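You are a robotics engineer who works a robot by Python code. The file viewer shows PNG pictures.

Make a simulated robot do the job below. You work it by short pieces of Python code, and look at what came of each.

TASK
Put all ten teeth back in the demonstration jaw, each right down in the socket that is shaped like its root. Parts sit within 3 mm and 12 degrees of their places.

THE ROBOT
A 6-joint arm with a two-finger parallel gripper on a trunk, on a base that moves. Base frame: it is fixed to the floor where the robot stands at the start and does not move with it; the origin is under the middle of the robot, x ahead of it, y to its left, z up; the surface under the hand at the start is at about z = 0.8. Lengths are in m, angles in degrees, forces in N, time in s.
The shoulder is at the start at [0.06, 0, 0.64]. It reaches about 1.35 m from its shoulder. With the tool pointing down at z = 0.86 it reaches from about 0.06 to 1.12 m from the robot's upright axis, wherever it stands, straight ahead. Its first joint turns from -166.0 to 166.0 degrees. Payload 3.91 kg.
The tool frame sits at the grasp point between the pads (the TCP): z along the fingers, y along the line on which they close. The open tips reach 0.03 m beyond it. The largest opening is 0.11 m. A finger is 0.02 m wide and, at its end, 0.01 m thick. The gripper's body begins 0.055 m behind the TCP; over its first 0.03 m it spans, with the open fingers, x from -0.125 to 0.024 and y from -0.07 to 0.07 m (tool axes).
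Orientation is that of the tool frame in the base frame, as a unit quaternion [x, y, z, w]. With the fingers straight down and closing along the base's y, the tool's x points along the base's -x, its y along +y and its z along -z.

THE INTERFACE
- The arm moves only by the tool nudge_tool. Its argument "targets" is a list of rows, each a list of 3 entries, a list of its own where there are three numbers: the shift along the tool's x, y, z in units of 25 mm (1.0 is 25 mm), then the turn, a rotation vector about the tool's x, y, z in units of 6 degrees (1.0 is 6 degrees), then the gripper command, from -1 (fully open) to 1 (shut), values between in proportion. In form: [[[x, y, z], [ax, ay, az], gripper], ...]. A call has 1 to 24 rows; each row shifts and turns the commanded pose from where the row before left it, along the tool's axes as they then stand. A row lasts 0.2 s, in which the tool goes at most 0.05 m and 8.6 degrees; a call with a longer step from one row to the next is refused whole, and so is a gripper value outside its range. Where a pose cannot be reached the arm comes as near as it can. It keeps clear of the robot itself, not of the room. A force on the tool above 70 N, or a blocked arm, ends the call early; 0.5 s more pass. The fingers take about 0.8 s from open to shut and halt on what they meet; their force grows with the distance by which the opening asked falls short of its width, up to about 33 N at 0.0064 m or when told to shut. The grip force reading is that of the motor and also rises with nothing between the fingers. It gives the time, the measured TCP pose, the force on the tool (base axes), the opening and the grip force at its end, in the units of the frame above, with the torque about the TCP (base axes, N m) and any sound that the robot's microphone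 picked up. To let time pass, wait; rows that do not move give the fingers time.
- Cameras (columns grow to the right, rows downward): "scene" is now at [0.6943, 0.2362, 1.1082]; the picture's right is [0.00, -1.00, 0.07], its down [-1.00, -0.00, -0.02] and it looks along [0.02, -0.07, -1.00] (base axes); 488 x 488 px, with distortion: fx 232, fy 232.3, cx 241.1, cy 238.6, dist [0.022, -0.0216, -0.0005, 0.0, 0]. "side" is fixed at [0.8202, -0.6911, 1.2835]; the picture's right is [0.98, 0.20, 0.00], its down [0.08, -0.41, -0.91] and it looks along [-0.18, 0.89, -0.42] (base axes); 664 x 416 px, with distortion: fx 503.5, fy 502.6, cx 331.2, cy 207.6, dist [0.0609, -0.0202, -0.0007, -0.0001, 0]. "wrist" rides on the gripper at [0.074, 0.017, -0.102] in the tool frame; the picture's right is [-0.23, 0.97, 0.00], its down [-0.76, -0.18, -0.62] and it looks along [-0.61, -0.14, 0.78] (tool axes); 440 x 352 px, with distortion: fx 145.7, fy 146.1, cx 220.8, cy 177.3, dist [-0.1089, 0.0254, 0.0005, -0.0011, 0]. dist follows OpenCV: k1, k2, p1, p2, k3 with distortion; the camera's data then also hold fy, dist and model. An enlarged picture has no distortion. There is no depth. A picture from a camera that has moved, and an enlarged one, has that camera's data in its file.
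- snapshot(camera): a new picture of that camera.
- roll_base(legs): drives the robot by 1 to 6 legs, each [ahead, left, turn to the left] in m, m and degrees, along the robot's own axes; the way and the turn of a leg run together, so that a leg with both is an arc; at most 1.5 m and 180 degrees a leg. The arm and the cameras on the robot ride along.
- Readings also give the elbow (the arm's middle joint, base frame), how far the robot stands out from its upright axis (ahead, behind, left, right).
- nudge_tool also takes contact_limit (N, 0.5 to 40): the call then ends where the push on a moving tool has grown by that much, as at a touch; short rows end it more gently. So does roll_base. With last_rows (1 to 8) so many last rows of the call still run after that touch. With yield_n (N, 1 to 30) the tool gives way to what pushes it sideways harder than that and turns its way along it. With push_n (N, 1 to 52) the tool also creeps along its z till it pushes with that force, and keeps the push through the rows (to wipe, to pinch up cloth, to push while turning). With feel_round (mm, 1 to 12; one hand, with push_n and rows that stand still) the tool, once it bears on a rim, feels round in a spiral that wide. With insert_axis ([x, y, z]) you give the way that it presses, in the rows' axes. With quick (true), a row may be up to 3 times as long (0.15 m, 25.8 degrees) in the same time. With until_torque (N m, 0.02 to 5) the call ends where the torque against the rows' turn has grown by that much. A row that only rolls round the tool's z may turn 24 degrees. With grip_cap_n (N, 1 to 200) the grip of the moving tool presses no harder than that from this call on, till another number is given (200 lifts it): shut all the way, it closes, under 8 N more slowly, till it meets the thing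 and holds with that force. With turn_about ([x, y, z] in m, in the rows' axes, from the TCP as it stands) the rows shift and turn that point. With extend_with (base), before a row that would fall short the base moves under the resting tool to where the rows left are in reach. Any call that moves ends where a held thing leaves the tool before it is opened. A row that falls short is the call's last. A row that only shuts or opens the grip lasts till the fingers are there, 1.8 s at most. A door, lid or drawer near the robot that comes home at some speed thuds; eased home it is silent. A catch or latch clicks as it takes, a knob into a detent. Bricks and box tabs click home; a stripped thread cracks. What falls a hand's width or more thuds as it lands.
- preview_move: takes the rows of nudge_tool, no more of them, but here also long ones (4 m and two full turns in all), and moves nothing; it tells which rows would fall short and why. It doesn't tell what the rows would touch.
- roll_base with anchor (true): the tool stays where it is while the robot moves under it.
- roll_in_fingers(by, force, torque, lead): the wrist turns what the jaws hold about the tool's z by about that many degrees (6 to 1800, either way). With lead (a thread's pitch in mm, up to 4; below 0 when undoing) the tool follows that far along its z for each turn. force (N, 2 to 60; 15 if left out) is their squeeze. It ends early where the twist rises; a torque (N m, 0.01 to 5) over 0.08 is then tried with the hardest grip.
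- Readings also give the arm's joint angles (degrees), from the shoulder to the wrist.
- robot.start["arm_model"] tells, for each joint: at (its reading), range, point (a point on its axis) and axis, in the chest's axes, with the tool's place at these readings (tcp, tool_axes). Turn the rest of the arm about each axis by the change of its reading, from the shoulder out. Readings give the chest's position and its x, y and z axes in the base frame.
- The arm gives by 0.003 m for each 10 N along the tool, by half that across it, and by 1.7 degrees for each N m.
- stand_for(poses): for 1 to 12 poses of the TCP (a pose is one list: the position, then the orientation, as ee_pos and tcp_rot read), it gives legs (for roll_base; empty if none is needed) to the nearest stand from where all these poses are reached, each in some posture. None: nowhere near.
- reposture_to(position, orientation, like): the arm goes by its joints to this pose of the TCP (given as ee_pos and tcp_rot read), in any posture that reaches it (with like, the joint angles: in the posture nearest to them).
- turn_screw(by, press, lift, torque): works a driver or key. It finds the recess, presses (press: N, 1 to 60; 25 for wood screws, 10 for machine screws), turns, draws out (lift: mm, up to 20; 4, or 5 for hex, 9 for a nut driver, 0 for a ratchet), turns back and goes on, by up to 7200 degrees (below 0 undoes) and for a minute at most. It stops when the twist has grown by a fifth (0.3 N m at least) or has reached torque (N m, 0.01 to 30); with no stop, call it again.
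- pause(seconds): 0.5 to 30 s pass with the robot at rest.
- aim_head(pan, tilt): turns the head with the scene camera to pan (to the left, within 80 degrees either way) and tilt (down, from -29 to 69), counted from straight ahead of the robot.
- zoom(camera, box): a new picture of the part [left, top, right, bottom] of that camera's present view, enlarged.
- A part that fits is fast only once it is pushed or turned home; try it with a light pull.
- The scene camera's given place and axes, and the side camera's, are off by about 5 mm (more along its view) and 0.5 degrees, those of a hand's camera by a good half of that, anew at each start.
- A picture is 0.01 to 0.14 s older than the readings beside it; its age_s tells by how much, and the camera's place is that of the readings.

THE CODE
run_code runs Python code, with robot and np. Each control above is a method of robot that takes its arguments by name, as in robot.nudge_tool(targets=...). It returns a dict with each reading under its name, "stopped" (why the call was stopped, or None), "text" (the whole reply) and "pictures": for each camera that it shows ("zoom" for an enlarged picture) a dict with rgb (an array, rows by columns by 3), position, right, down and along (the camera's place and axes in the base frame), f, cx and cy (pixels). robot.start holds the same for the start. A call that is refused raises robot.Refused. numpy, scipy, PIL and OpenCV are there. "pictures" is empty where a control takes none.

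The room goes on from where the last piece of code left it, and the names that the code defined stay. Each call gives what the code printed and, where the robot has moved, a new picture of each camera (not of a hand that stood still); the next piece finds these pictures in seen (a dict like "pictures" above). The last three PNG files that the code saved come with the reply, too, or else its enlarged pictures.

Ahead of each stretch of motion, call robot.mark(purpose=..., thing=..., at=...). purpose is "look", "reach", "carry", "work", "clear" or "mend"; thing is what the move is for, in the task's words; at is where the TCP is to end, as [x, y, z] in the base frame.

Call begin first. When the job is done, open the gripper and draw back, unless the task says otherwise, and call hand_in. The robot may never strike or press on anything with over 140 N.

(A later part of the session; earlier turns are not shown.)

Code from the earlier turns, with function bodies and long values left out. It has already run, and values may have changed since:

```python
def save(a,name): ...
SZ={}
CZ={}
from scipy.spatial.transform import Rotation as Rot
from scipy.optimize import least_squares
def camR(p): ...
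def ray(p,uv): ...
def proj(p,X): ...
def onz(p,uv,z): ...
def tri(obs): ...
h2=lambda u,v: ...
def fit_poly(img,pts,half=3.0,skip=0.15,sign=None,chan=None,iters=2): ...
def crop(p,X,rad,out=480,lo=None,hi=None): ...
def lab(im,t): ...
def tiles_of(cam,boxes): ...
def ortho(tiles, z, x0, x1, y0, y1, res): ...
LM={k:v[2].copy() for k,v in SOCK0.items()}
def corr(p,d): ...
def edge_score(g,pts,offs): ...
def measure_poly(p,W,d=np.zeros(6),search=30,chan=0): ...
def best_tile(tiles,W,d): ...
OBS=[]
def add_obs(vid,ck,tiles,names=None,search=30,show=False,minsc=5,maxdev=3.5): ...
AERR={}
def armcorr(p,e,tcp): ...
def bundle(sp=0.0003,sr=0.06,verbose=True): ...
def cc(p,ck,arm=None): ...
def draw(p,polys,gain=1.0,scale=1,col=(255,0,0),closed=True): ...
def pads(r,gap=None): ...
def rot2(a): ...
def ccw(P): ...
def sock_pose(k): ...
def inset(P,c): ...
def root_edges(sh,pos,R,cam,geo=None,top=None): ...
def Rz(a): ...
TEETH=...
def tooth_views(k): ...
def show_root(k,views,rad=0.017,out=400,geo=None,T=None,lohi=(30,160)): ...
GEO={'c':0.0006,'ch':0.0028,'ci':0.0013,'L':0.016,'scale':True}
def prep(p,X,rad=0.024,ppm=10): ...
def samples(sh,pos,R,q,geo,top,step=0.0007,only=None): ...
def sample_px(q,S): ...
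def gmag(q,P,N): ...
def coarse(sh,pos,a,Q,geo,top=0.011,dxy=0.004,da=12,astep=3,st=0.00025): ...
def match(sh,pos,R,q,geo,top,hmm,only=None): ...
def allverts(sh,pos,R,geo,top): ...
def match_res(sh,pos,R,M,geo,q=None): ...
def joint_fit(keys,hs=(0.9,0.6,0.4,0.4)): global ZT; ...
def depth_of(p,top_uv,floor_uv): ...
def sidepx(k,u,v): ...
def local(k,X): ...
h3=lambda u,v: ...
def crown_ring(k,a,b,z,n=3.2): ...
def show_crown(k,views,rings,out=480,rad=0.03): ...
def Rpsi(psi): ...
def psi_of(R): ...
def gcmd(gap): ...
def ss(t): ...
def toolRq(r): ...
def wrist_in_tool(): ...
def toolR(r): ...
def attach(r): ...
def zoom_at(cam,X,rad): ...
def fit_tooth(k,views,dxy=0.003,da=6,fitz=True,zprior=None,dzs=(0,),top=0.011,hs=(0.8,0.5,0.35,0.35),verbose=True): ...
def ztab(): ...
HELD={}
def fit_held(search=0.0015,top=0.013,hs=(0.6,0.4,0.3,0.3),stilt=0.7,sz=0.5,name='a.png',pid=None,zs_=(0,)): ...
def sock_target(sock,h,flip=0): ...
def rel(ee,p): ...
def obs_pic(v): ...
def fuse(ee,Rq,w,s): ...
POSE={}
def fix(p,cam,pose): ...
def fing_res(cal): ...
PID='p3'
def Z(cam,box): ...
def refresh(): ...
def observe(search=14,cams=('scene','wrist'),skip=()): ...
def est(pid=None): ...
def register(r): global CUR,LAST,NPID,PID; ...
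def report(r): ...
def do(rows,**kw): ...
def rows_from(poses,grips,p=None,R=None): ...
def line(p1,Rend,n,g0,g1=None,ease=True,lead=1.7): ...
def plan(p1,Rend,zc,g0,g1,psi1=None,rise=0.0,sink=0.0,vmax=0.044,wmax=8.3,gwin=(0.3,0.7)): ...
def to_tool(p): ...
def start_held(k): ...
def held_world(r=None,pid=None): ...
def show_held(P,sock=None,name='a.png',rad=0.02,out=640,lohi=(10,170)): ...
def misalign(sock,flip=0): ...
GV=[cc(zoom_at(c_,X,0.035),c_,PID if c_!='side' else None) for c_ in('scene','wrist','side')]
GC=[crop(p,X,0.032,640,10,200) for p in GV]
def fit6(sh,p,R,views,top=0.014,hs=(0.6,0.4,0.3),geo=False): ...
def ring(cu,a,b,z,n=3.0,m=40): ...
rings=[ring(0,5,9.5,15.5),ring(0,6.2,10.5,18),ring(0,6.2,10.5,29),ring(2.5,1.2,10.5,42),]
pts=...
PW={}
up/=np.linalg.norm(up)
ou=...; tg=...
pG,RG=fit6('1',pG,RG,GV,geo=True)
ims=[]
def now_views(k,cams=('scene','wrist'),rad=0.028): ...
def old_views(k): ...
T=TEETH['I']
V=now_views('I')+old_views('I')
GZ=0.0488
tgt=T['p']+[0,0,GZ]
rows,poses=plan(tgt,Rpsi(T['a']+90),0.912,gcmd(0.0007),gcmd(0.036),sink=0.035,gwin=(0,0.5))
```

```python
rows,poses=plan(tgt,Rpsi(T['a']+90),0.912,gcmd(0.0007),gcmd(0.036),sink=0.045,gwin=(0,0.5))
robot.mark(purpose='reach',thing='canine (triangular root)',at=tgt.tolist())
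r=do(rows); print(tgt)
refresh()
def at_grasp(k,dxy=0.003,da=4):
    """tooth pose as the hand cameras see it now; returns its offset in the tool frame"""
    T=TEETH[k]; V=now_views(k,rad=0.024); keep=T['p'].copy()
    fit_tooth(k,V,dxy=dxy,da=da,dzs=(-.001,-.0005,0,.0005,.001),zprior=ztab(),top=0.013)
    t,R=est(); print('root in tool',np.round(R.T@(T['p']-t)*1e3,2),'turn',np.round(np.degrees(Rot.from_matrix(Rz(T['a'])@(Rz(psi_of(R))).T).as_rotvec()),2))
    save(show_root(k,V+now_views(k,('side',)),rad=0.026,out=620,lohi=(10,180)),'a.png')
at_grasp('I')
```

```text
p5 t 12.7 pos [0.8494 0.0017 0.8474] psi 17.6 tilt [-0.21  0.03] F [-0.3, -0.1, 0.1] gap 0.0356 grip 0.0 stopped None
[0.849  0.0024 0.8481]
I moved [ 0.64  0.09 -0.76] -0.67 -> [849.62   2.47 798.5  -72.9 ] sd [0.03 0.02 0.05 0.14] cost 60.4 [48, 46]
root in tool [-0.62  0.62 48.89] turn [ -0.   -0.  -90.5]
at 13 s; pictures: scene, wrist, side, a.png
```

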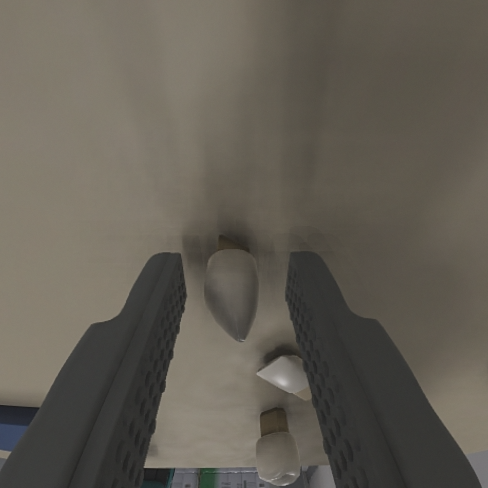

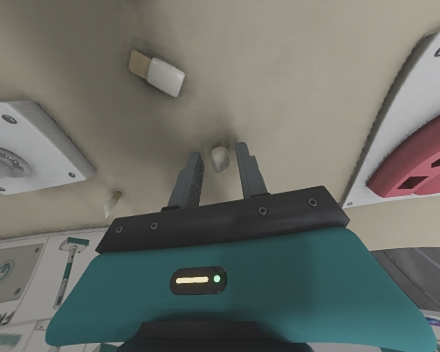

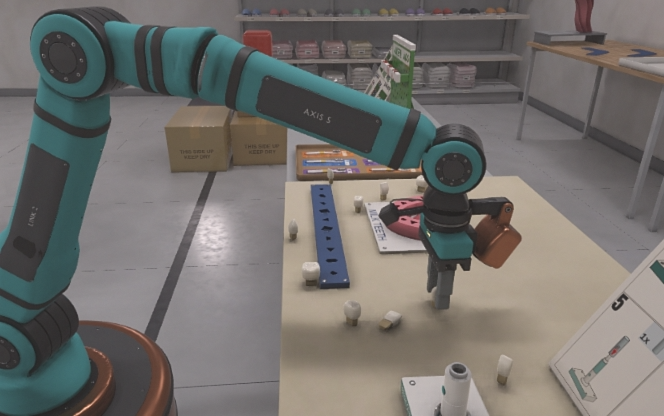

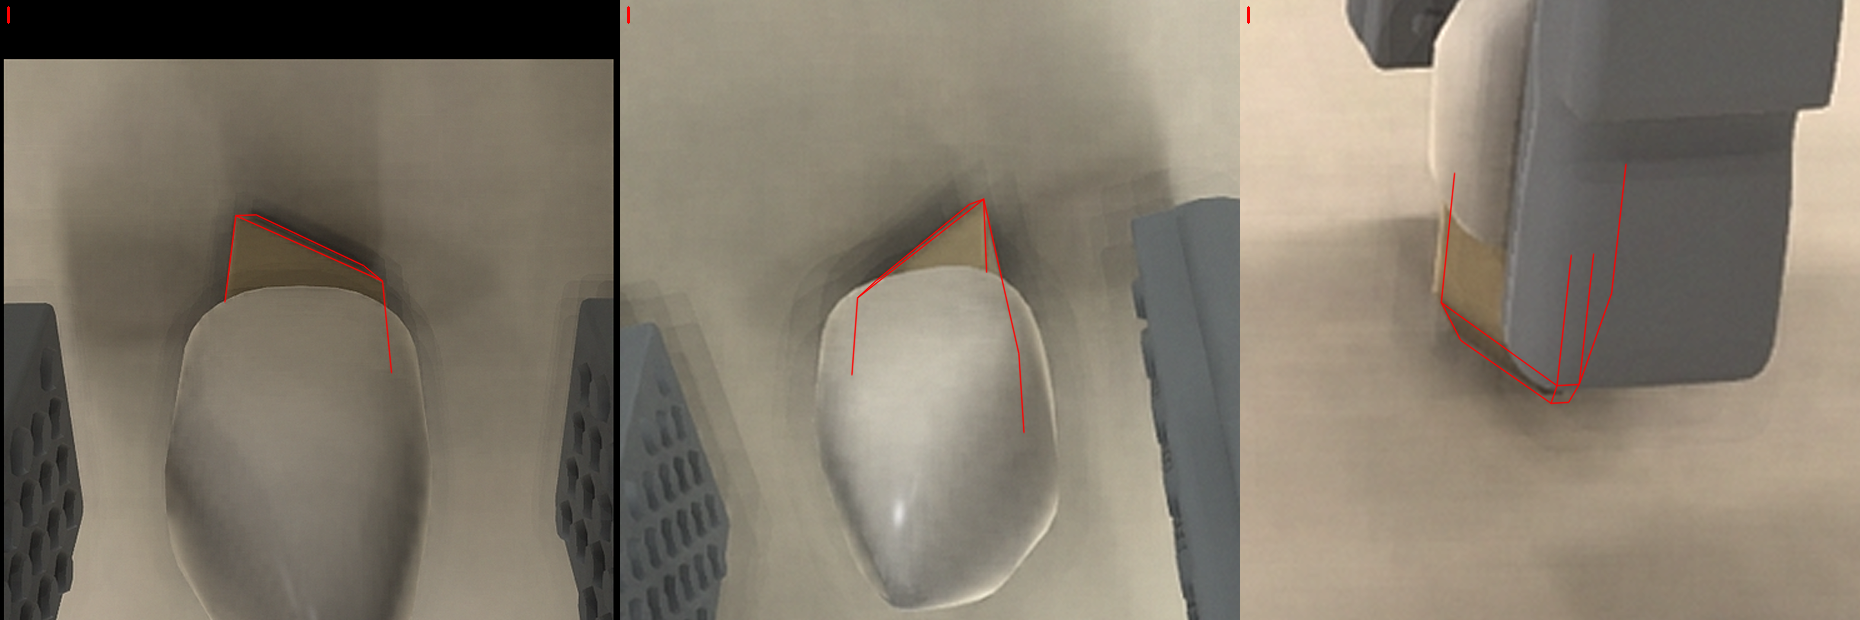

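```python
GV2=[cc(zoom_at(c_,np.array([0.7785,-0.0545,0.8063]),0.035),c_,PID) for c_ in('scene','wrist')]
start_held('I')
Z0=[0,0,0]
rows=[[[0,0.048,0],Z0,gcmd(0.028)],[Z0,Z0,gcmd(0.024)],[Z0,Z0,1.0],[Z0,Z0,1.0]]
r=do(rows,grip_cap_n=14)
HELD['p'][1]-=0.0012
P=fit_held(); show_held(P,name='a.png'); Pa=P
```

```text
p6 t 14.4 pos [0.8487 0.0026 0.8483] psi 17.61 tilt [-0.17  0.08] F [-0.5, 0.6, 0.5] gap 0.0162 grip 13.1 stopped None
    {'mean force': [0.01, -0.06, 0.47]}
in hand [-0.71 -0.79 49.61 -0.01  2.24  0.28] first [-0.62  0.62 48.89] sd [0.06 0.06 0.08 0.41 0.99 0.24] cost 9.4 [49, 32]
at 14 s; pictures: scene, wrist, side, a.png
```

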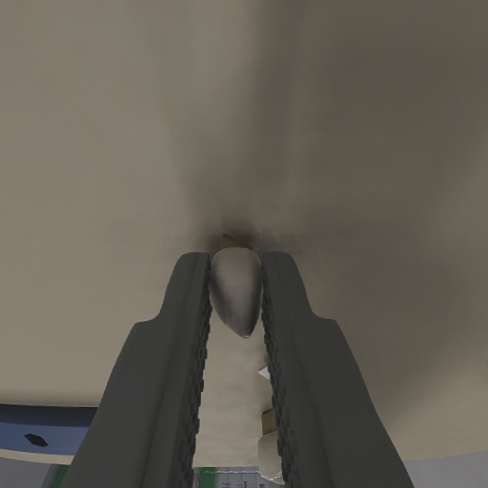

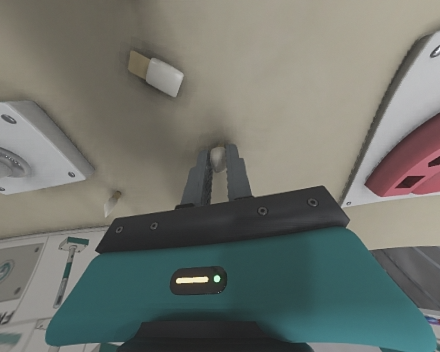

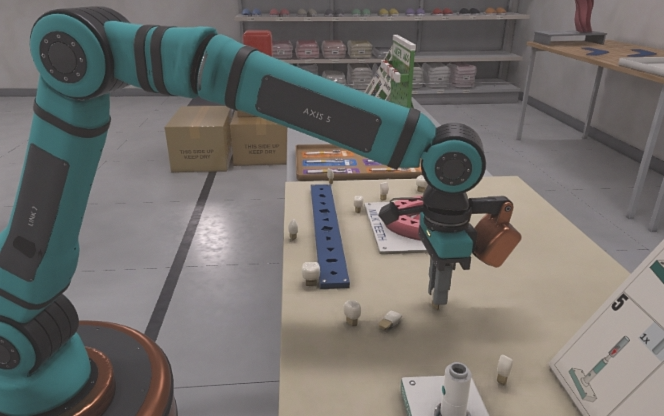

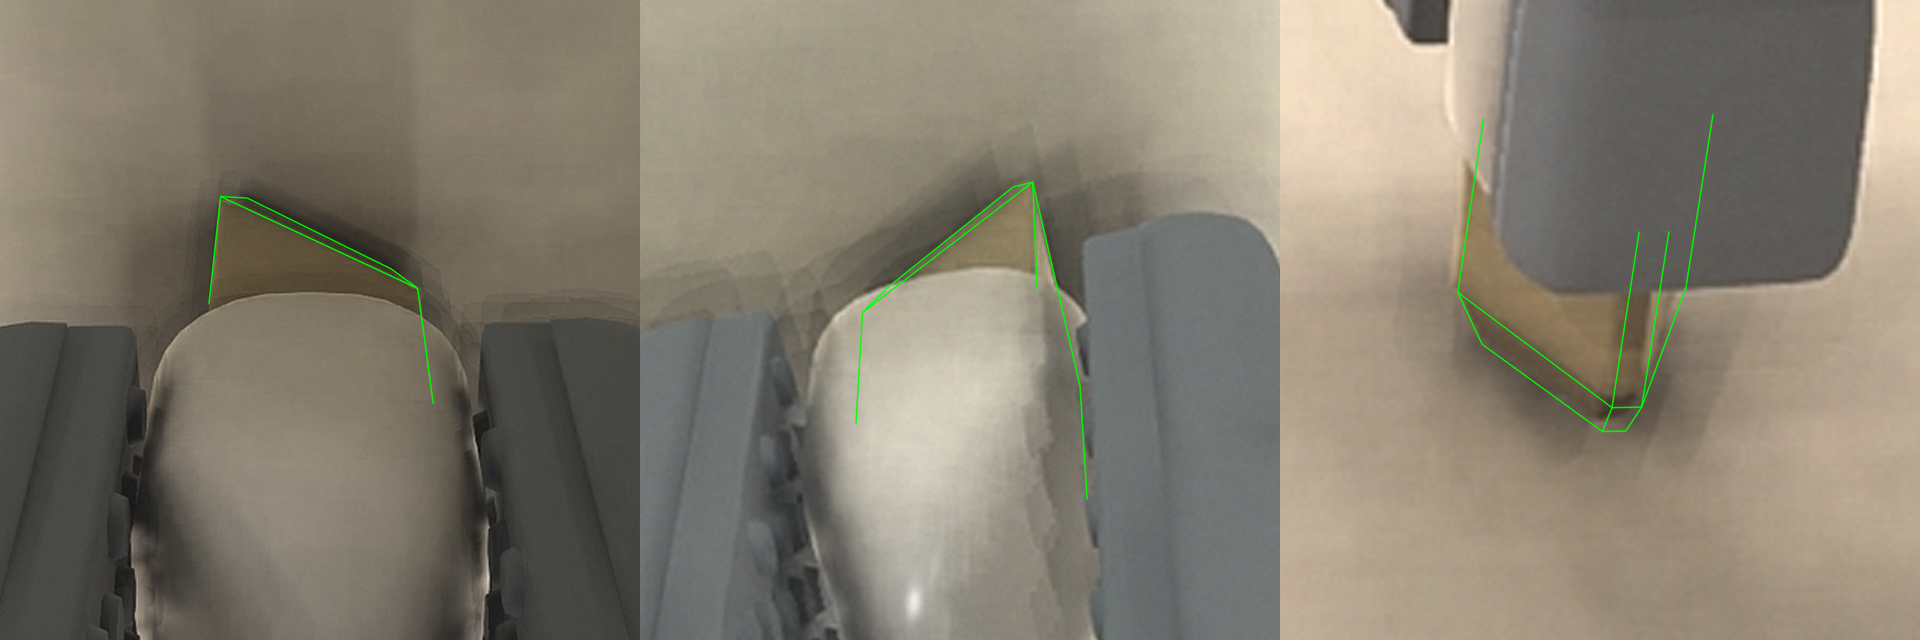

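```python
BOX=[195,215,285,350]
before=Z('scene',[175,222,305,352]); beforew=Z('wrist',[182,125,256,184])
robot.mark(purpose='carry',thing='canine (triangular root)',at=[0.7957,0.238,0.867])
r=do([[[0,0,-0.08],Z0,1.0]]*2+[[Z0,Z0,1.0]]*4)
after=Z('scene',[175,222,305,352]); afterw=Z('wrist',[182,125,256,184])
save(np.clip(np.hstack([before['rgb'],after['rgb'],np.abs(before['rgb'].astype(float)-after['rgb'])*3])*1.5,0,255),'b.png')
refresh(); HELD['R']=HELD['R0'].copy(); P=fit_held(stilt=0.3); show_held(P)
```

```text
p7 t 15.6 pos [0.8486 0.0035 0.8524] psi 17.56 tilt [-0.07  0.16] F [0.2, 0.4, 0.2] gap 0.0162 grip 12.4 stopped None
    {'mean force': [0.03, 0.07, 0.24]}
in hand [-0.65 -0.81 49.78  0.16 -0.16  0.02] first [-0.62  0.62 48.89] sd [0.04 0.05 0.08 0.3  0.35 0.24] cost 12.7 [43, 41]
at 16 s; pictures: scene, wrist, side, b.png, a.png
```

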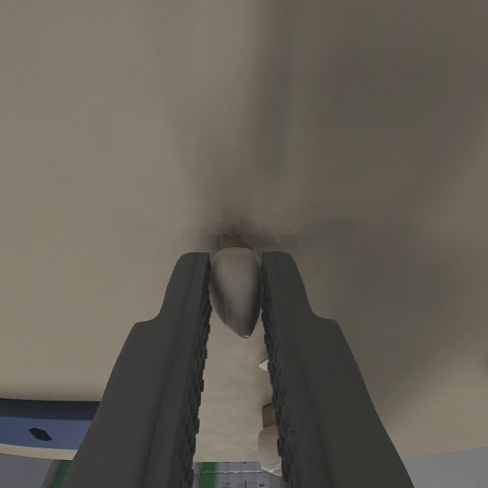

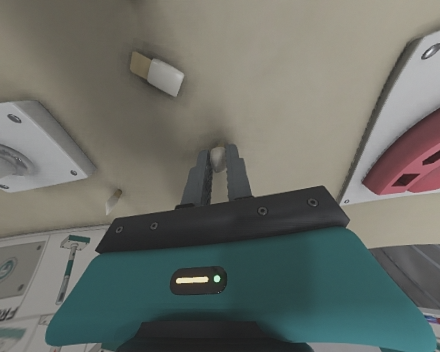

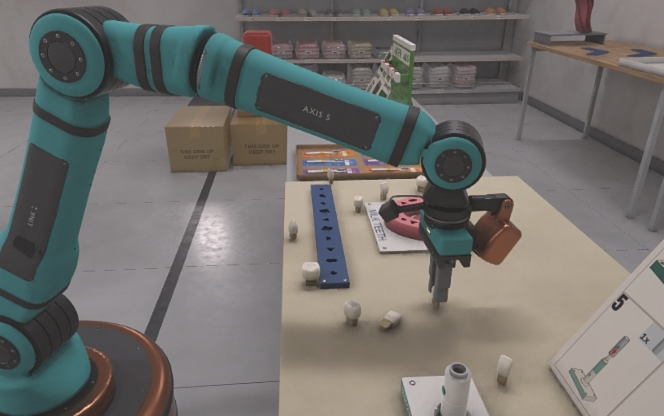

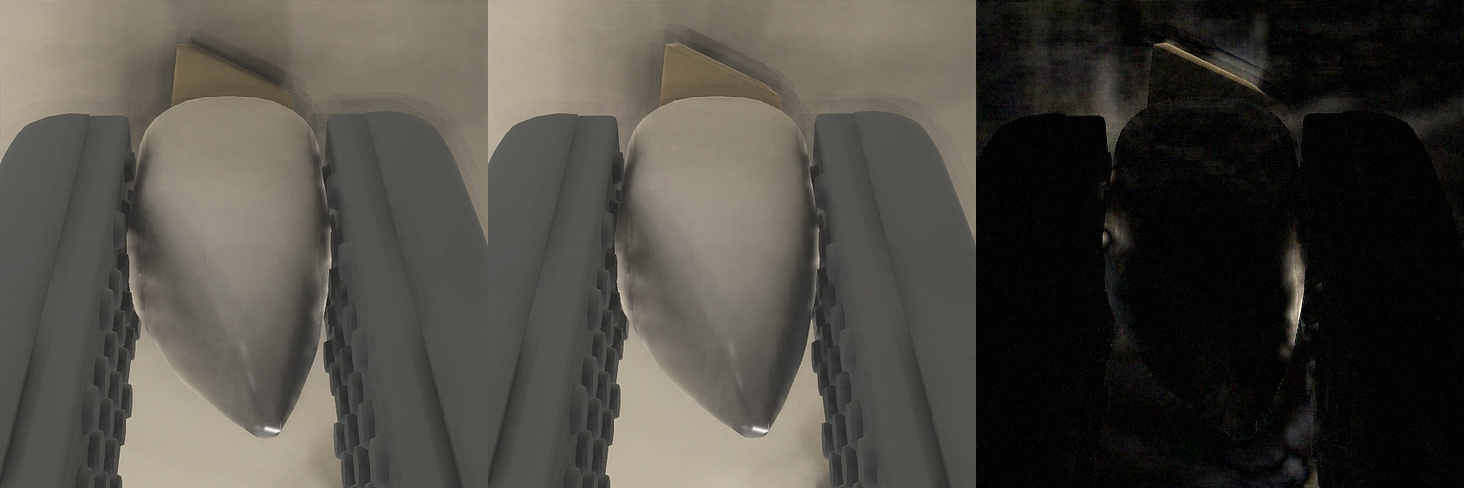

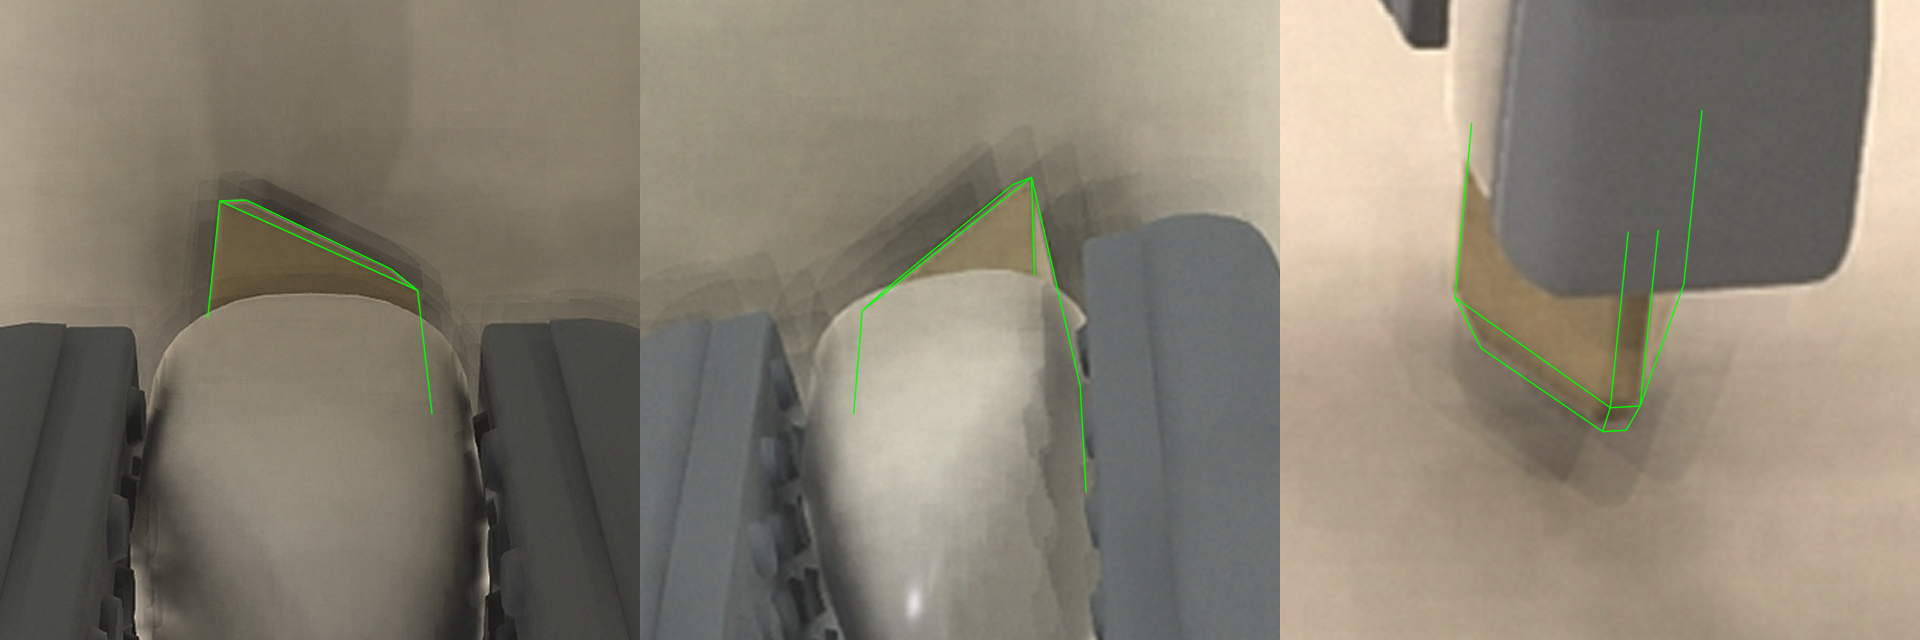

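```python
tp,Rw=sock_target('R3',0.006); print(tp,psi_of(Rw),np.degrees(Rw[:2,2]))
rows,poses=plan(tp,Rw,0.900,1,1,rise=0.005,sink=0.002,vmax=0.03)
print(len(rows))
r=do(rows)
if r['stopped'] is None:
    refresh(); observe(skip=['R3']); bundle(sp=0.0006,sr=0.07)
    P=fit_held(stilt=0.3,search=0.0006); show_held(P,'R3'); misalign('R3')
```

```text
[0.7953 0.2383 0.889 ] -19.956706883625767 [-0.2452  0.3578]
12
p8 t 19.3 pos [0.7946 0.2376 0.8874] psi -19.81 tilt [-0.09  0.13] F [0.3, -0.8, 0.0] gap 0.0162 grip 12.7 stopped None
scene [('L4', [-6.4, -0.2]), ('L3', [-5.2, 0.4]), ('R4', [-1.6, -1.6]), ('R5', [-2.5, -3.7]), ('b6', [1.7, 3.5])]
wrist [('L5', [0.6, 0.2]), ('L4', [0.7, 0.4]), ('L3', [0.8, 0.5]), ('L2', [0.7, 0.6]), ('L1', [0.9, 0.3]), ('R1', [1.0, 0.3]), ('R2', [0.7, -0.4]), ('b6', [2.7, 1.5]), ('b7', [2.8, 0.4]), ('b8', [3.0, 0.4]), ('b9', [3.3, -0.2])]
scene0 [-1.3   6.87  4.1 ] [ 0.164  0.3   -0.047] 1.0039 sd [0.29 0.32 0.32] [0.06 0.05 0.08]
scene [-1.32  6.74  4.28] [ 0.222  0.334 -0.04 ] 1.0039 sd [0.19 0.21 0.24] [0.05 0.06 0.07]
wrist [ 2.46 -1.11  0.86] [ 0.003 -0.074  0.154] 0.9999 sd [0.24 0.25 0.31] [0.05 0.06 0.07]
side [-0.95 -0.19  2.98] [-0.025 -0.056 -0.201] 1.0004 sd [1.24 0.49 2.41] [0.02 0.08 0.05]
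zj [0.8332] [0.0004] zb [0.8112] L1 [0.7535 0.2896 0.8332] [0.0004 0.0004]
p0 [-0.   -0.55  0.3 ] [-0.043 -0.028  0.009]
p1 [0.23 0.24 0.3 ] [0.023 0.008 0.035]
p2 [-0.32  0.06 -0.26] [0.018 0.008 0.011]
p3 [-0.06  0.08 -0.02] [0.038 0.014 0.005]
p4 [ 0.27  0.28 -0.4 ] [-0.052 -0.022 -0.054]
p8 [-0.05 -0.16  0.11] [-0.008  0.009 -0.02 ]
{'s0': 0.4, 's1': 0.56, 'w0': 0.41, 'side': 0.41, 'sp1': 0.22, 'wp1': 0.74, 'sp2': 0.35, 'wp2': 0.41, 'sp3': 0.23, 'wp3': 0.36, 'sp4': 0.32, 'wp4': 0.49, 'sp8': 0.35, 'wp8': 0.5} [0.74]
in hand [-0.8  -0.8  50.03  0.02 -0.05  0.01] first [-0.62  0.62 48.89] sd [0.04 0.04 0.08 0.26 0.3  0.25] cost 23.6 [42, 61]
root - socket: world [-0.64 -1.09  4.28] tool [ 0.24 -1.24 -4.29] turn [-0.07 -0.09  0.18]
at 19 s; pictures: scene, wrist, side, a.png
```

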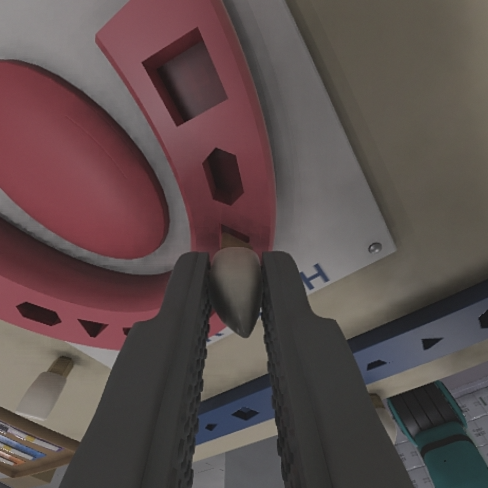

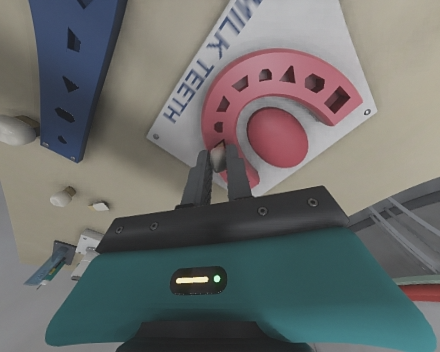

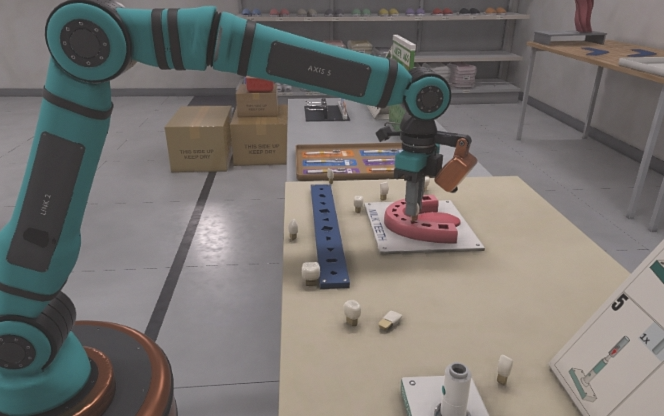

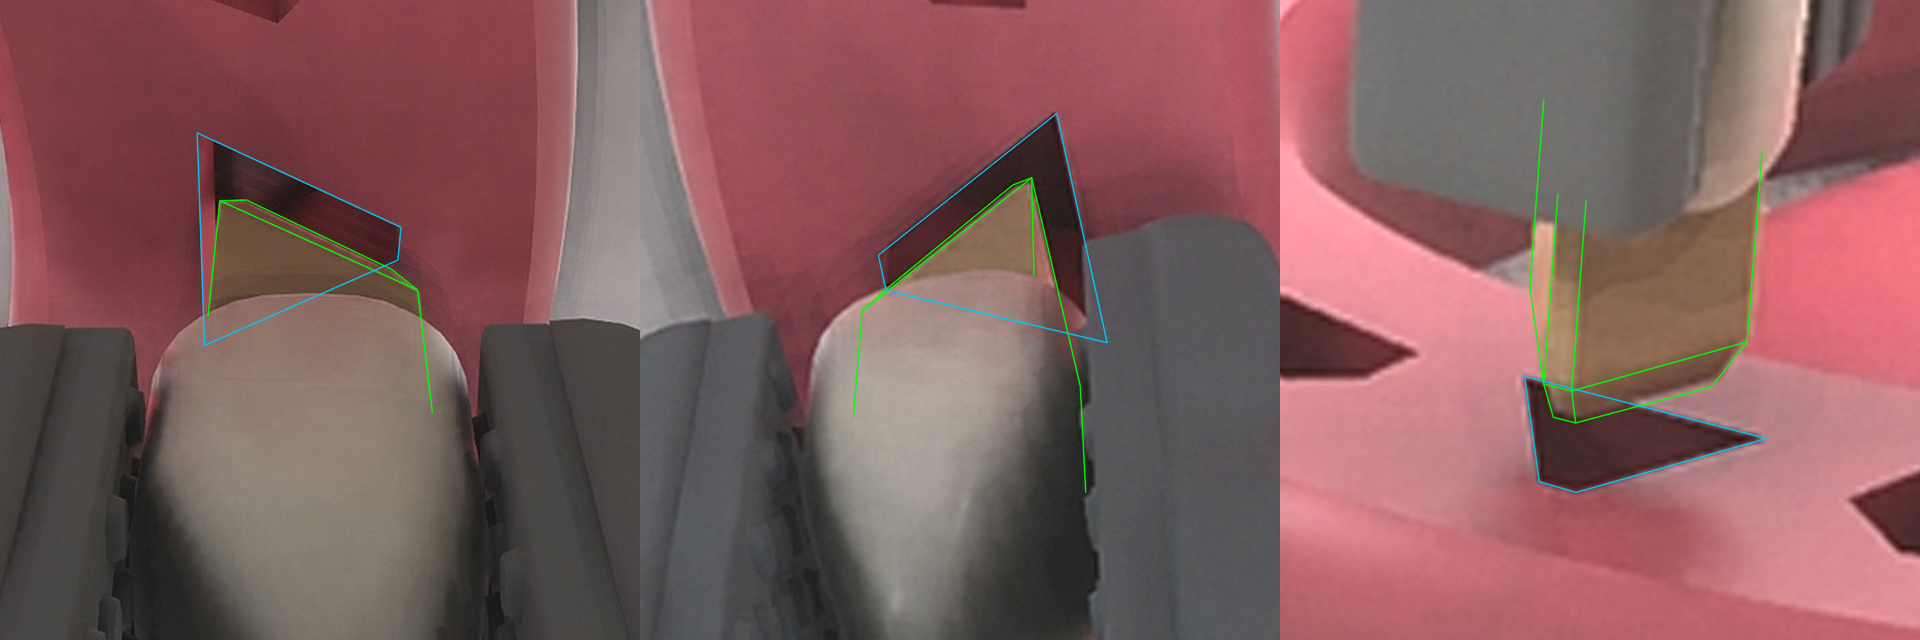

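```python
def insert_rows(sock,flip=0,depth=0.0165,step=0.003,g=1.0):
    X,_=held_world(); h=X[2]-LM[sock][0,2]
    tp,Rw=sock_target(sock,0,flip); hs=[max(h-0.002,min(h,0.0025))]
    n=int(np.ceil((hs[0]+depth)/step)); hs+=list(np.linspace(hs[0],-depth,n+1)[1:])
    return rows_from([(tp+[0,0,x],Rw) for x in hs],[g]*len(hs)),tp-[0,0,0.016]
rows,endp=insert_rows('R3')
robot.mark(purpose='carry',thing='canine (triangular root)',at=endp.tolist())
r=do(rows,contact_limit=6); print(r['text'])
def locate(skip=()):
    n0=len(OBS); observe(skip=skip); ob=OBS[n0:]
    t0,R0_=POSE[PID]
    def f(x):
        out=[x[:3]/0.6,x[3:]/0.07]; e=np.r_[x[:3]/1e3,np.radians(x[3:])]
        for vid,ck,p,k,q in ob:
            c_=armcorr(cc(p,ck),e,t0); d=(LM[k].mean(0)-c_['position'])@c_['along']
            out.append(((proj(c_,LM[k])-q)/((0.9 if k[0]=='b' else 0.35)*max(1,p['f']/d/6000))).ravel())
        return np.concatenate(out)
    s=least_squares(f,np.zeros(6),loss='soft_l1',f_scale=2); AERR[PID]=np.r_[s.x[:3]/1e3,np.radians(s.x[3:])]
    print('pose fix',np.round(s.x,2),'rms',round(float(np.sqrt(np.mean(s.fun**2))),2),est()[0])
refresh(); locate(['R3']); misalign('R3')
def look_held(sock=None,**kw):
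    X,_=held_world(); P=[zoom_at(c_,X+[0,0,.018],0.026) for c_ in('scene','wrist')]; show_held(P,sock,rad=0.028,**kw)
look_held('R3')
```

```text
p9 t 21.4 pos [0.795  0.2391 0.8675] psi -19.82 tilt [-0.09  0.12] F [0.4, -0.2, 0.1] gap 0.0162 grip 12.6 stopped None
t: 21.4
ee_pos: [0.795, 0.238, 0.8674]
tcp_rot: [0.172, 0.985, 0.0, -0.001]
force: [0.4, -0.2, 0.1]
wrist_torque: [0.01, -0.01, 0.03]
finger_gap: 0.0162
grasp_force: 12.6
joint angles: [-18.1, 18.3, 0.0, 88.2, 0.1, 73.3, 37.9]
elbow: [0.2814, 0.0684, 1.1895]
joints allow a turn about the tool's z of: [130.0, -210.0]
robot x, y, heading: [-0.0013, 0.0005, 0.1]
stands out: [0.909, 0.305, 0.305, 0.305]
chest position: [0.0621, 0.0012, 0.6398]
chest axes: [[1.0, 0.0, -0.0044], [0.0, 1.0, -0.0011], [0.0044, 0.0011, 1.0]]
head pan, tilt: [-1.1, 29.7]
scene [('L3', [-6.5, -1.7]), ('R4', [-4.3, -2.0])]
wrist [('L5', [1.8, -0.8]), ('L4', [2.3, -0.6]), ('L3', [2.7, -0.1]), ('L2', [3.2, -0.3]), ('L1', [3.7, -0.4]), ('R1', [4.3, -0.8]), ('R2', [3.7, -1.3]), ('b6', [5.8, 1.3]), ('b7', [6.4, 0.1]), ('b8', [6.4, -0.3]), ('b9', [6.1, -1.1])]
pose fix [-0.35 -0.54  0.47 -0.03 -0.   -0.02] rms 0.66 [0.7946 0.2386 0.868 ]
root - socket: world [ -0.52   0.06 -15.24] tool [ 0.48 -0.13 15.24] turn [-0.09 -0.1   0.17]
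at 21 s; pictures: scene, wrist, side, a.png
```

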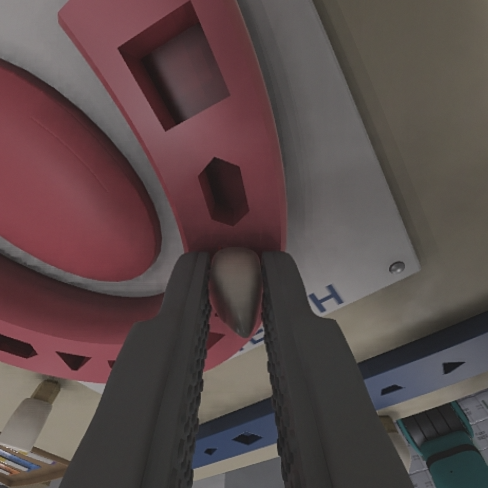

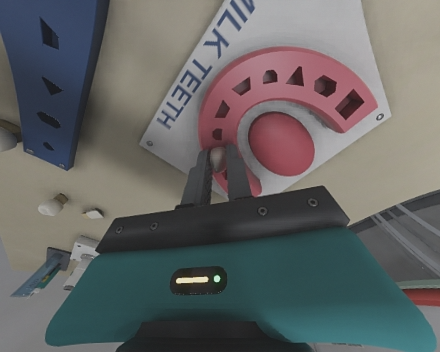

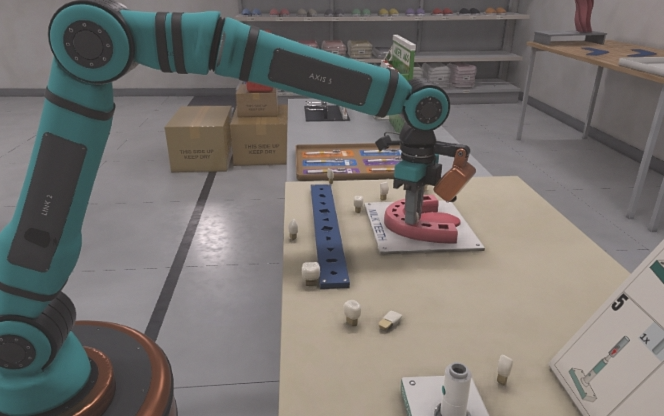

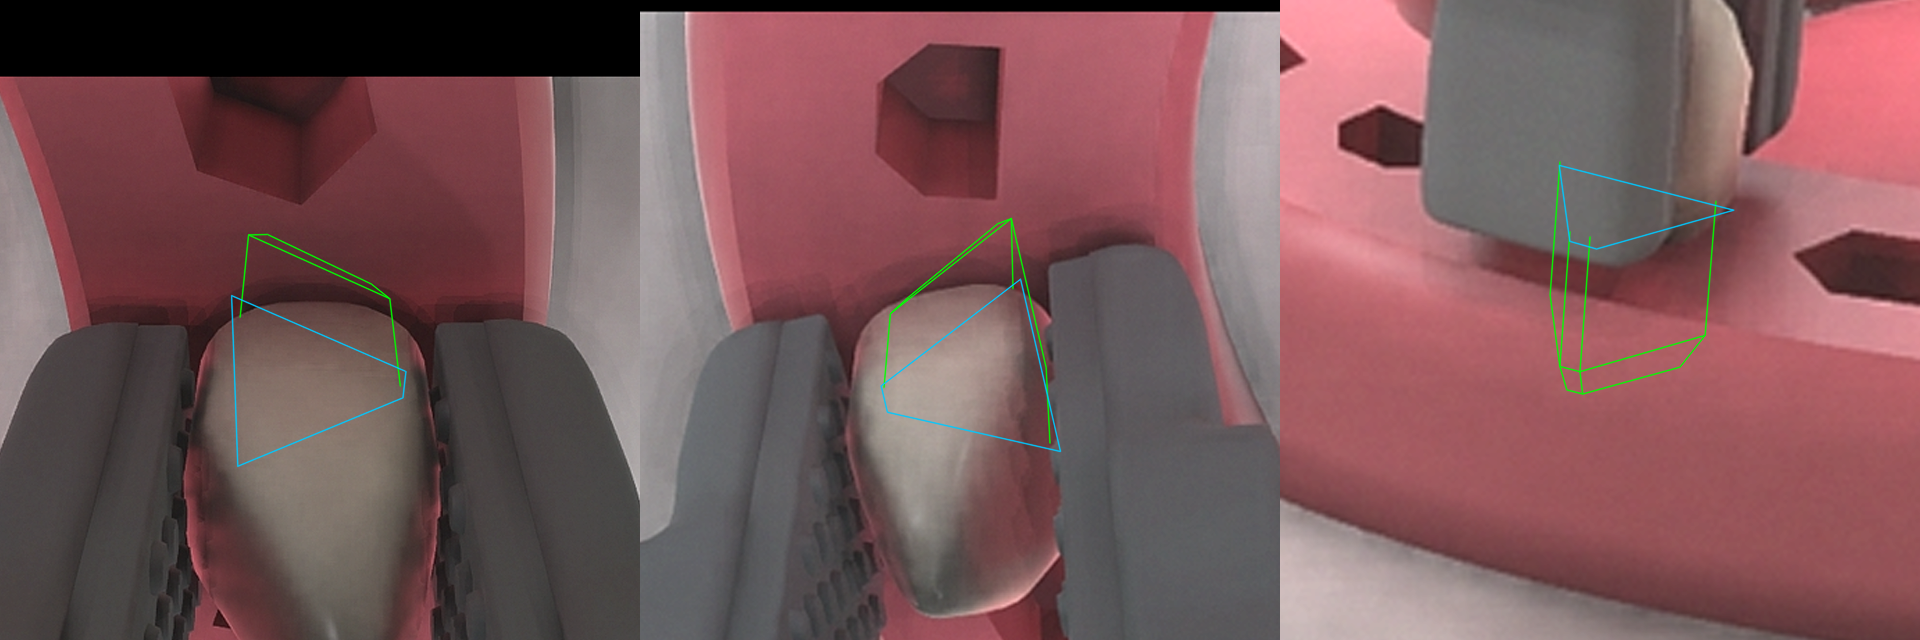

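```python
robot.mark(purpose='work',thing='canine (triangular root)',at=endp.tolist())
r=do([[[0,0,0.05],Z0,1.0]]*3+[[Z0,Z0,1.0]]*2,contact_limit=10); print(r['text'])
refresh(); locate(['R3']); misalign('R3')
after2=Z('scene',[175,222,305,352])
save(np.clip(np.hstack([after['rgb'],after2['rgb']])*1.5,0,255),'b.png')
```

```text
p10 t 22.5 pos [0.795  0.2389 0.8668] psi -19.8 tilt [-0.06  0.18] F [-2.3, 1.4, 7.7] gap 0.0162 grip 12.4 stopped None
    {'mean force': [0.5, 1.18, 6.43]}
t: 22.5
ee_pos: [0.7946, 0.2385, 0.8658]
tcp_rot: [0.172, 0.985, 0.001, -0.001]
force: [-2.3, 1.4, 7.7]
mean force: [0.5, 1.18, 6.43]
wrist_torque: [0.0, 0.06, -0.01]
finger_gap: 0.0162
grasp_force: 12.4
joint angles: [-18.0, 18.4, 0.0, 88.2, 0.1, 73.1, 37.8]
elbow: [0.2811, 0.0717, 1.1879]
joints allow a turn about the tool's z of: [130.0, -210.0]
robot x, y, heading: [-0.0013, 0.0005, 0.1]
stands out: [0.909, 0.305, 0.305, 0.305]
chest position: [0.0617, 0.0012, 0.6399]
chest axes: [[1.0, 0.0001, -0.0038], [-0.0001, 1.0, -0.001], [0.0038, 0.001, 1.0]]
head pan, tilt: [-1.1, 29.7]
scene [('L3', [-9.0, 0.4]), ('R4', [-5.2, -1.7])]
wrist [('L5', [3.6, -0.4]), ('L4', [4.0, -0.1]), ('L3', [4.2, 0.1]), ('L2', [4.4, 0.1]), ('L1', [4.7, 0.2]), ('R1', [5.0, -0.2]), ('R2', [4.3, -0.4]), ('b6', [4.4, 1.1]), ('b7', [4.9, 0.6]), ('b8', [5.1, 0.6]), ('b9', [4.9, -0.1])]
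pose fix [-0.45 -0.63  0.15 -0.01 -0.02 -0.02] rms 0.83 [0.7946 0.2383 0.867 ]
root - socket: world [ -0.49  -0.21 -16.27] tool [ 0.36 -0.4  16.27] turn [-0.02 -0.15  0.19]
at 23 s; pictures: scene, wrist, side, b.png
```

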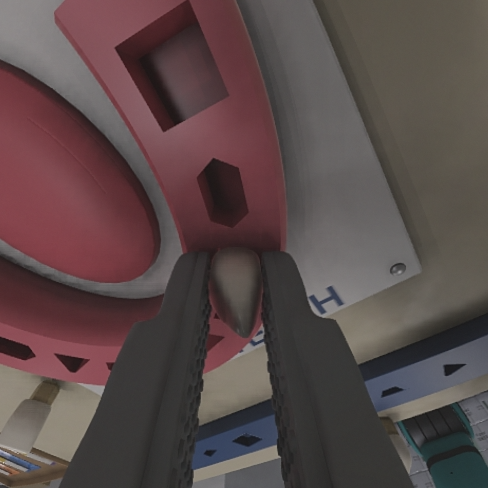

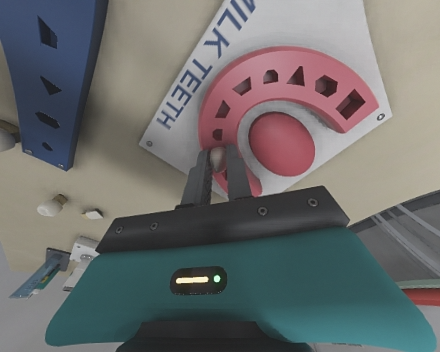

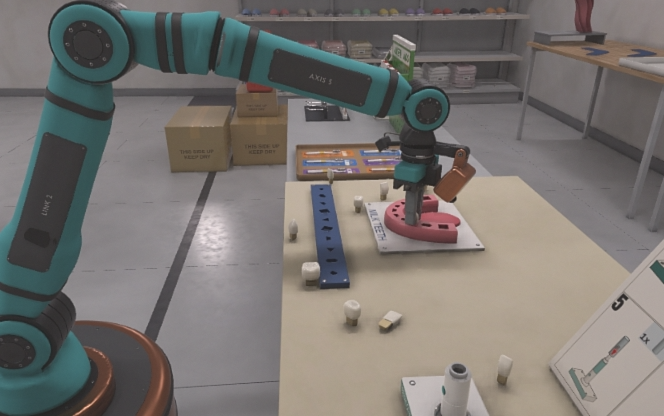

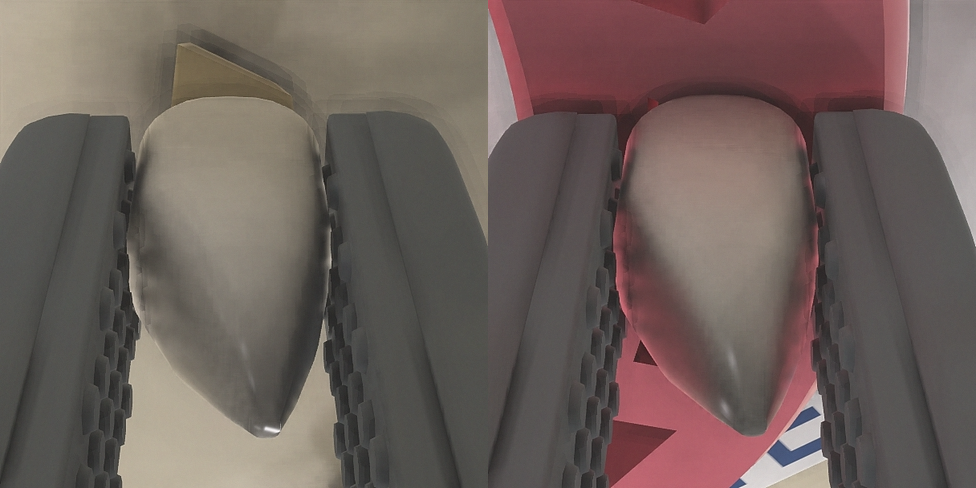

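```python
r=do([[[0,0,-0.07],Z0,1.0]]*2+[[Z0,Z0,1.0]]*2,contact_limit=10)
refresh(); locate(['R3']); misalign('R3')
save(np.clip(Z('scene',[175,222,305,352])['rgb']*1.5,0,255),'b.png')
```

```text
p11 t 23.5 pos [0.795  0.2391 0.8671] psi -19.81 tilt [-0.08  0.1 ] F [0.9, 0.5, 0.1] gap 0.0162 grip 12.3 stopped None
    {'mean force': [-0.04, 0.0, 0.01]}
scene [('L3', [-9.2, 0.3]), ('R4', [-5.2, -1.7])]
wrist [('L5', [4.0, -0.5]), ('L4', [4.2, -0.2]), ('L3', [4.2, 0.1]), ('L2', [4.5, 0.0]), ('L1', [4.8, 0.0]), ('R1', [4.8, -0.3]), ('R2', [4.7, -0.6]), ('b6', [5.1, 1.4]), ('b7', [5.6, 0.7]), ('b8', [5.7, 0.6]), ('b9', [5.5, -0.1])]
pose fix [-0.44 -0.64  0.17 -0.02  0.   -0.03] rms 0.76 [0.7945 0.2385 0.8673]
root - socket: world [ -0.6   -0.06 -15.95] tool [ 0.51 -0.28 15.95] turn [-0.11 -0.1   0.18]
at 24 s; pictures: scene, wrist, side, b.png
```

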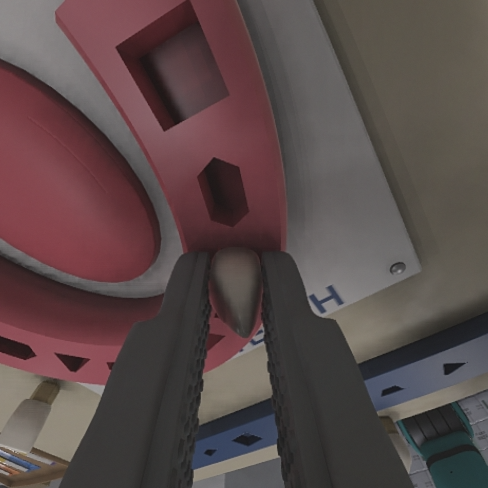

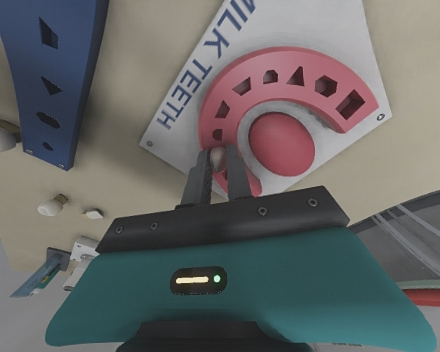

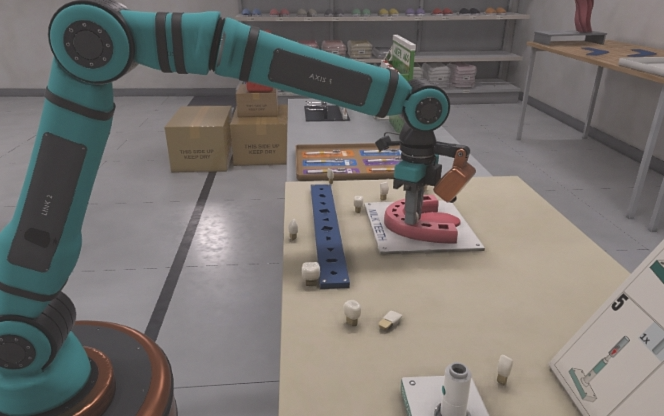

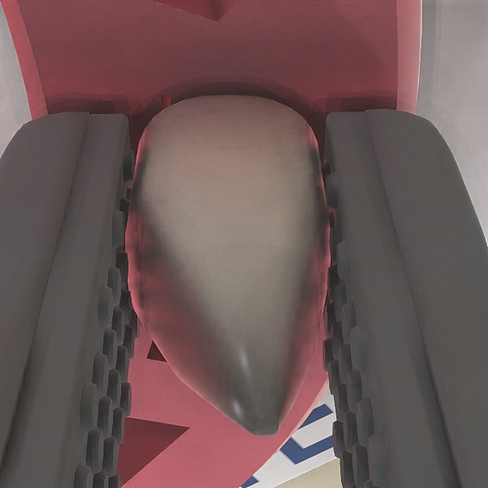

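```python
r=do([[[0,0,-0.06],Z0,1.0]]+[[Z0,Z0,1.0]]*2,contact_limit=10)
refresh(); locate(['R3']); misalign('R3')
save(np.clip(Z('scene',[175,222,305,352])['rgb']*1.5,0,255),'b.png')
```

```text
p12 t 24.3 pos [0.7951 0.2393 0.8681] psi -19.78 tilt [-0.09  0.15] F [0.2, 0.5, -0.8] gap 0.0162 grip 13.0 stopped None
    {'mean force': [0.05, 0.02, 0.05]}
scene [('L3', [-6.9, -2.1]), ('R4', [-5.9, -1.7]), ('R5', [-7.0, -1.2])]
wrist [('L5', [3.2, -2.6]), ('L4', [3.4, -2.1]), ('L3', [3.8, -1.7]), ('L2', [4.3, -1.7]), ('L1', [4.8, -1.8]), ('R1', [5.3, -2.3]), ('R2', [5.1, -2.7]), ('b6', [7.8, 1.2]), ('b7', [8.9, -0.2]), ('b8', [9.1, -0.7]), ('b9', [8.6, -1.7])]
pose fix [-0.32 -0.8   0.63 -0.04  0.04 -0.06] rms 0.79 [0.7948 0.2385 0.8687]
root - socket: world [ -0.36   0.01 -14.54] tool [ 0.3  -0.13 14.54] turn [-0.08 -0.05  0.17]
at 24 s; pictures: scene, wrist, side, b.png
```

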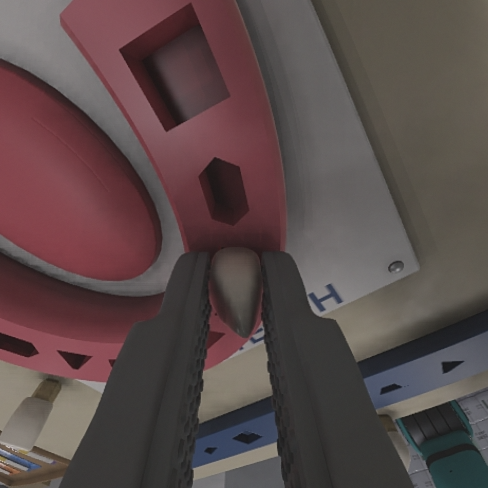

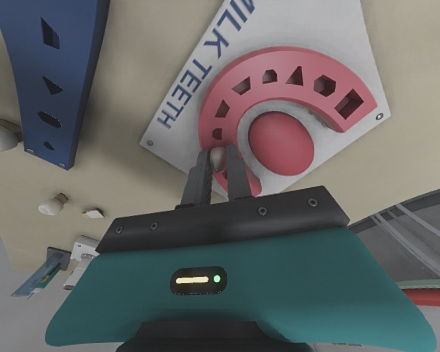

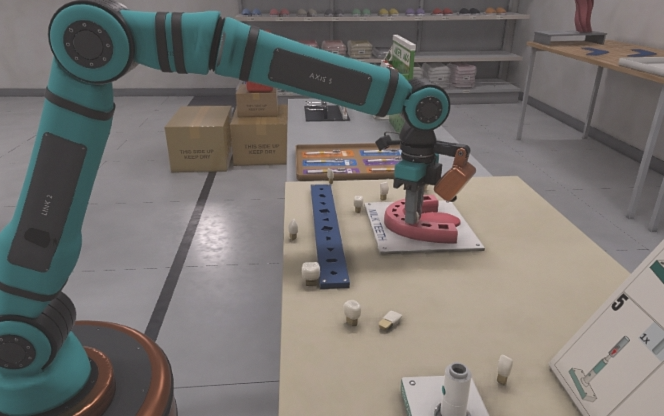

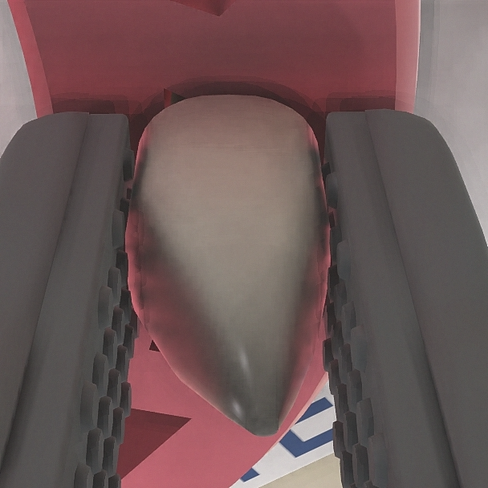

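```python
r=do([[[0,0,0.08],Z0,1.0]]*3+[[Z0,Z0,1.0]]*2,contact_limit=20)
refresh(); locate(['R3']); misalign('R3')
save(np.clip(Z('scene',[175,222,305,352])['rgb']*1.5,0,255),'b.png')
z5=cc(zoom_at('scene',LM['R5'].mean(0)-[0,0,.006],0.02),'scene',PID)
save(draw(z5,[LM['R5'],LM['R5']-[0,0,.016]],1.6,2),'c.png')
```

```text
p13 t 25.5 pos [0.7945 0.2396 0.8668] psi -19.83 tilt [0.1  0.17] F [0.7, -1.1, 8.3] gap 0.0162 grip 12.5 stopped None
    {'mean force': [1.81, 0.09, 7.2]}
scene [('L3', [-11.4, 4.1]), ('R4', [-7.2, 1.4])]
wrist [('L5', [8.2, -3.5]), ('L4', [7.7, -3.9]), ('L3', [7.3, -4.1]), ('L2', [7.1, -4.2]), ('L1', [6.7, -4.0]), ('R1', [6.3, -3.9]), ('R2', [5.8, -3.3]), ('b6', [4.7, -2.9]), ('b7', [5.4, -3.4]), ('b8', [5.6, -3.0]), ('b9', [5.6, -3.2])]
pose fix [-0.08 -1.07  0.09 -0.09  0.05 -0.01] rms 0.84 [0.7944 0.2386 0.8669]
root - socket: world [ -0.61   0.04 -16.29] tool [ 0.6  -0.2  16.29] turn [-0.11 -0.25  0.17]
at 26 s; pictures: scene, wrist, side, b.png, c.png
```

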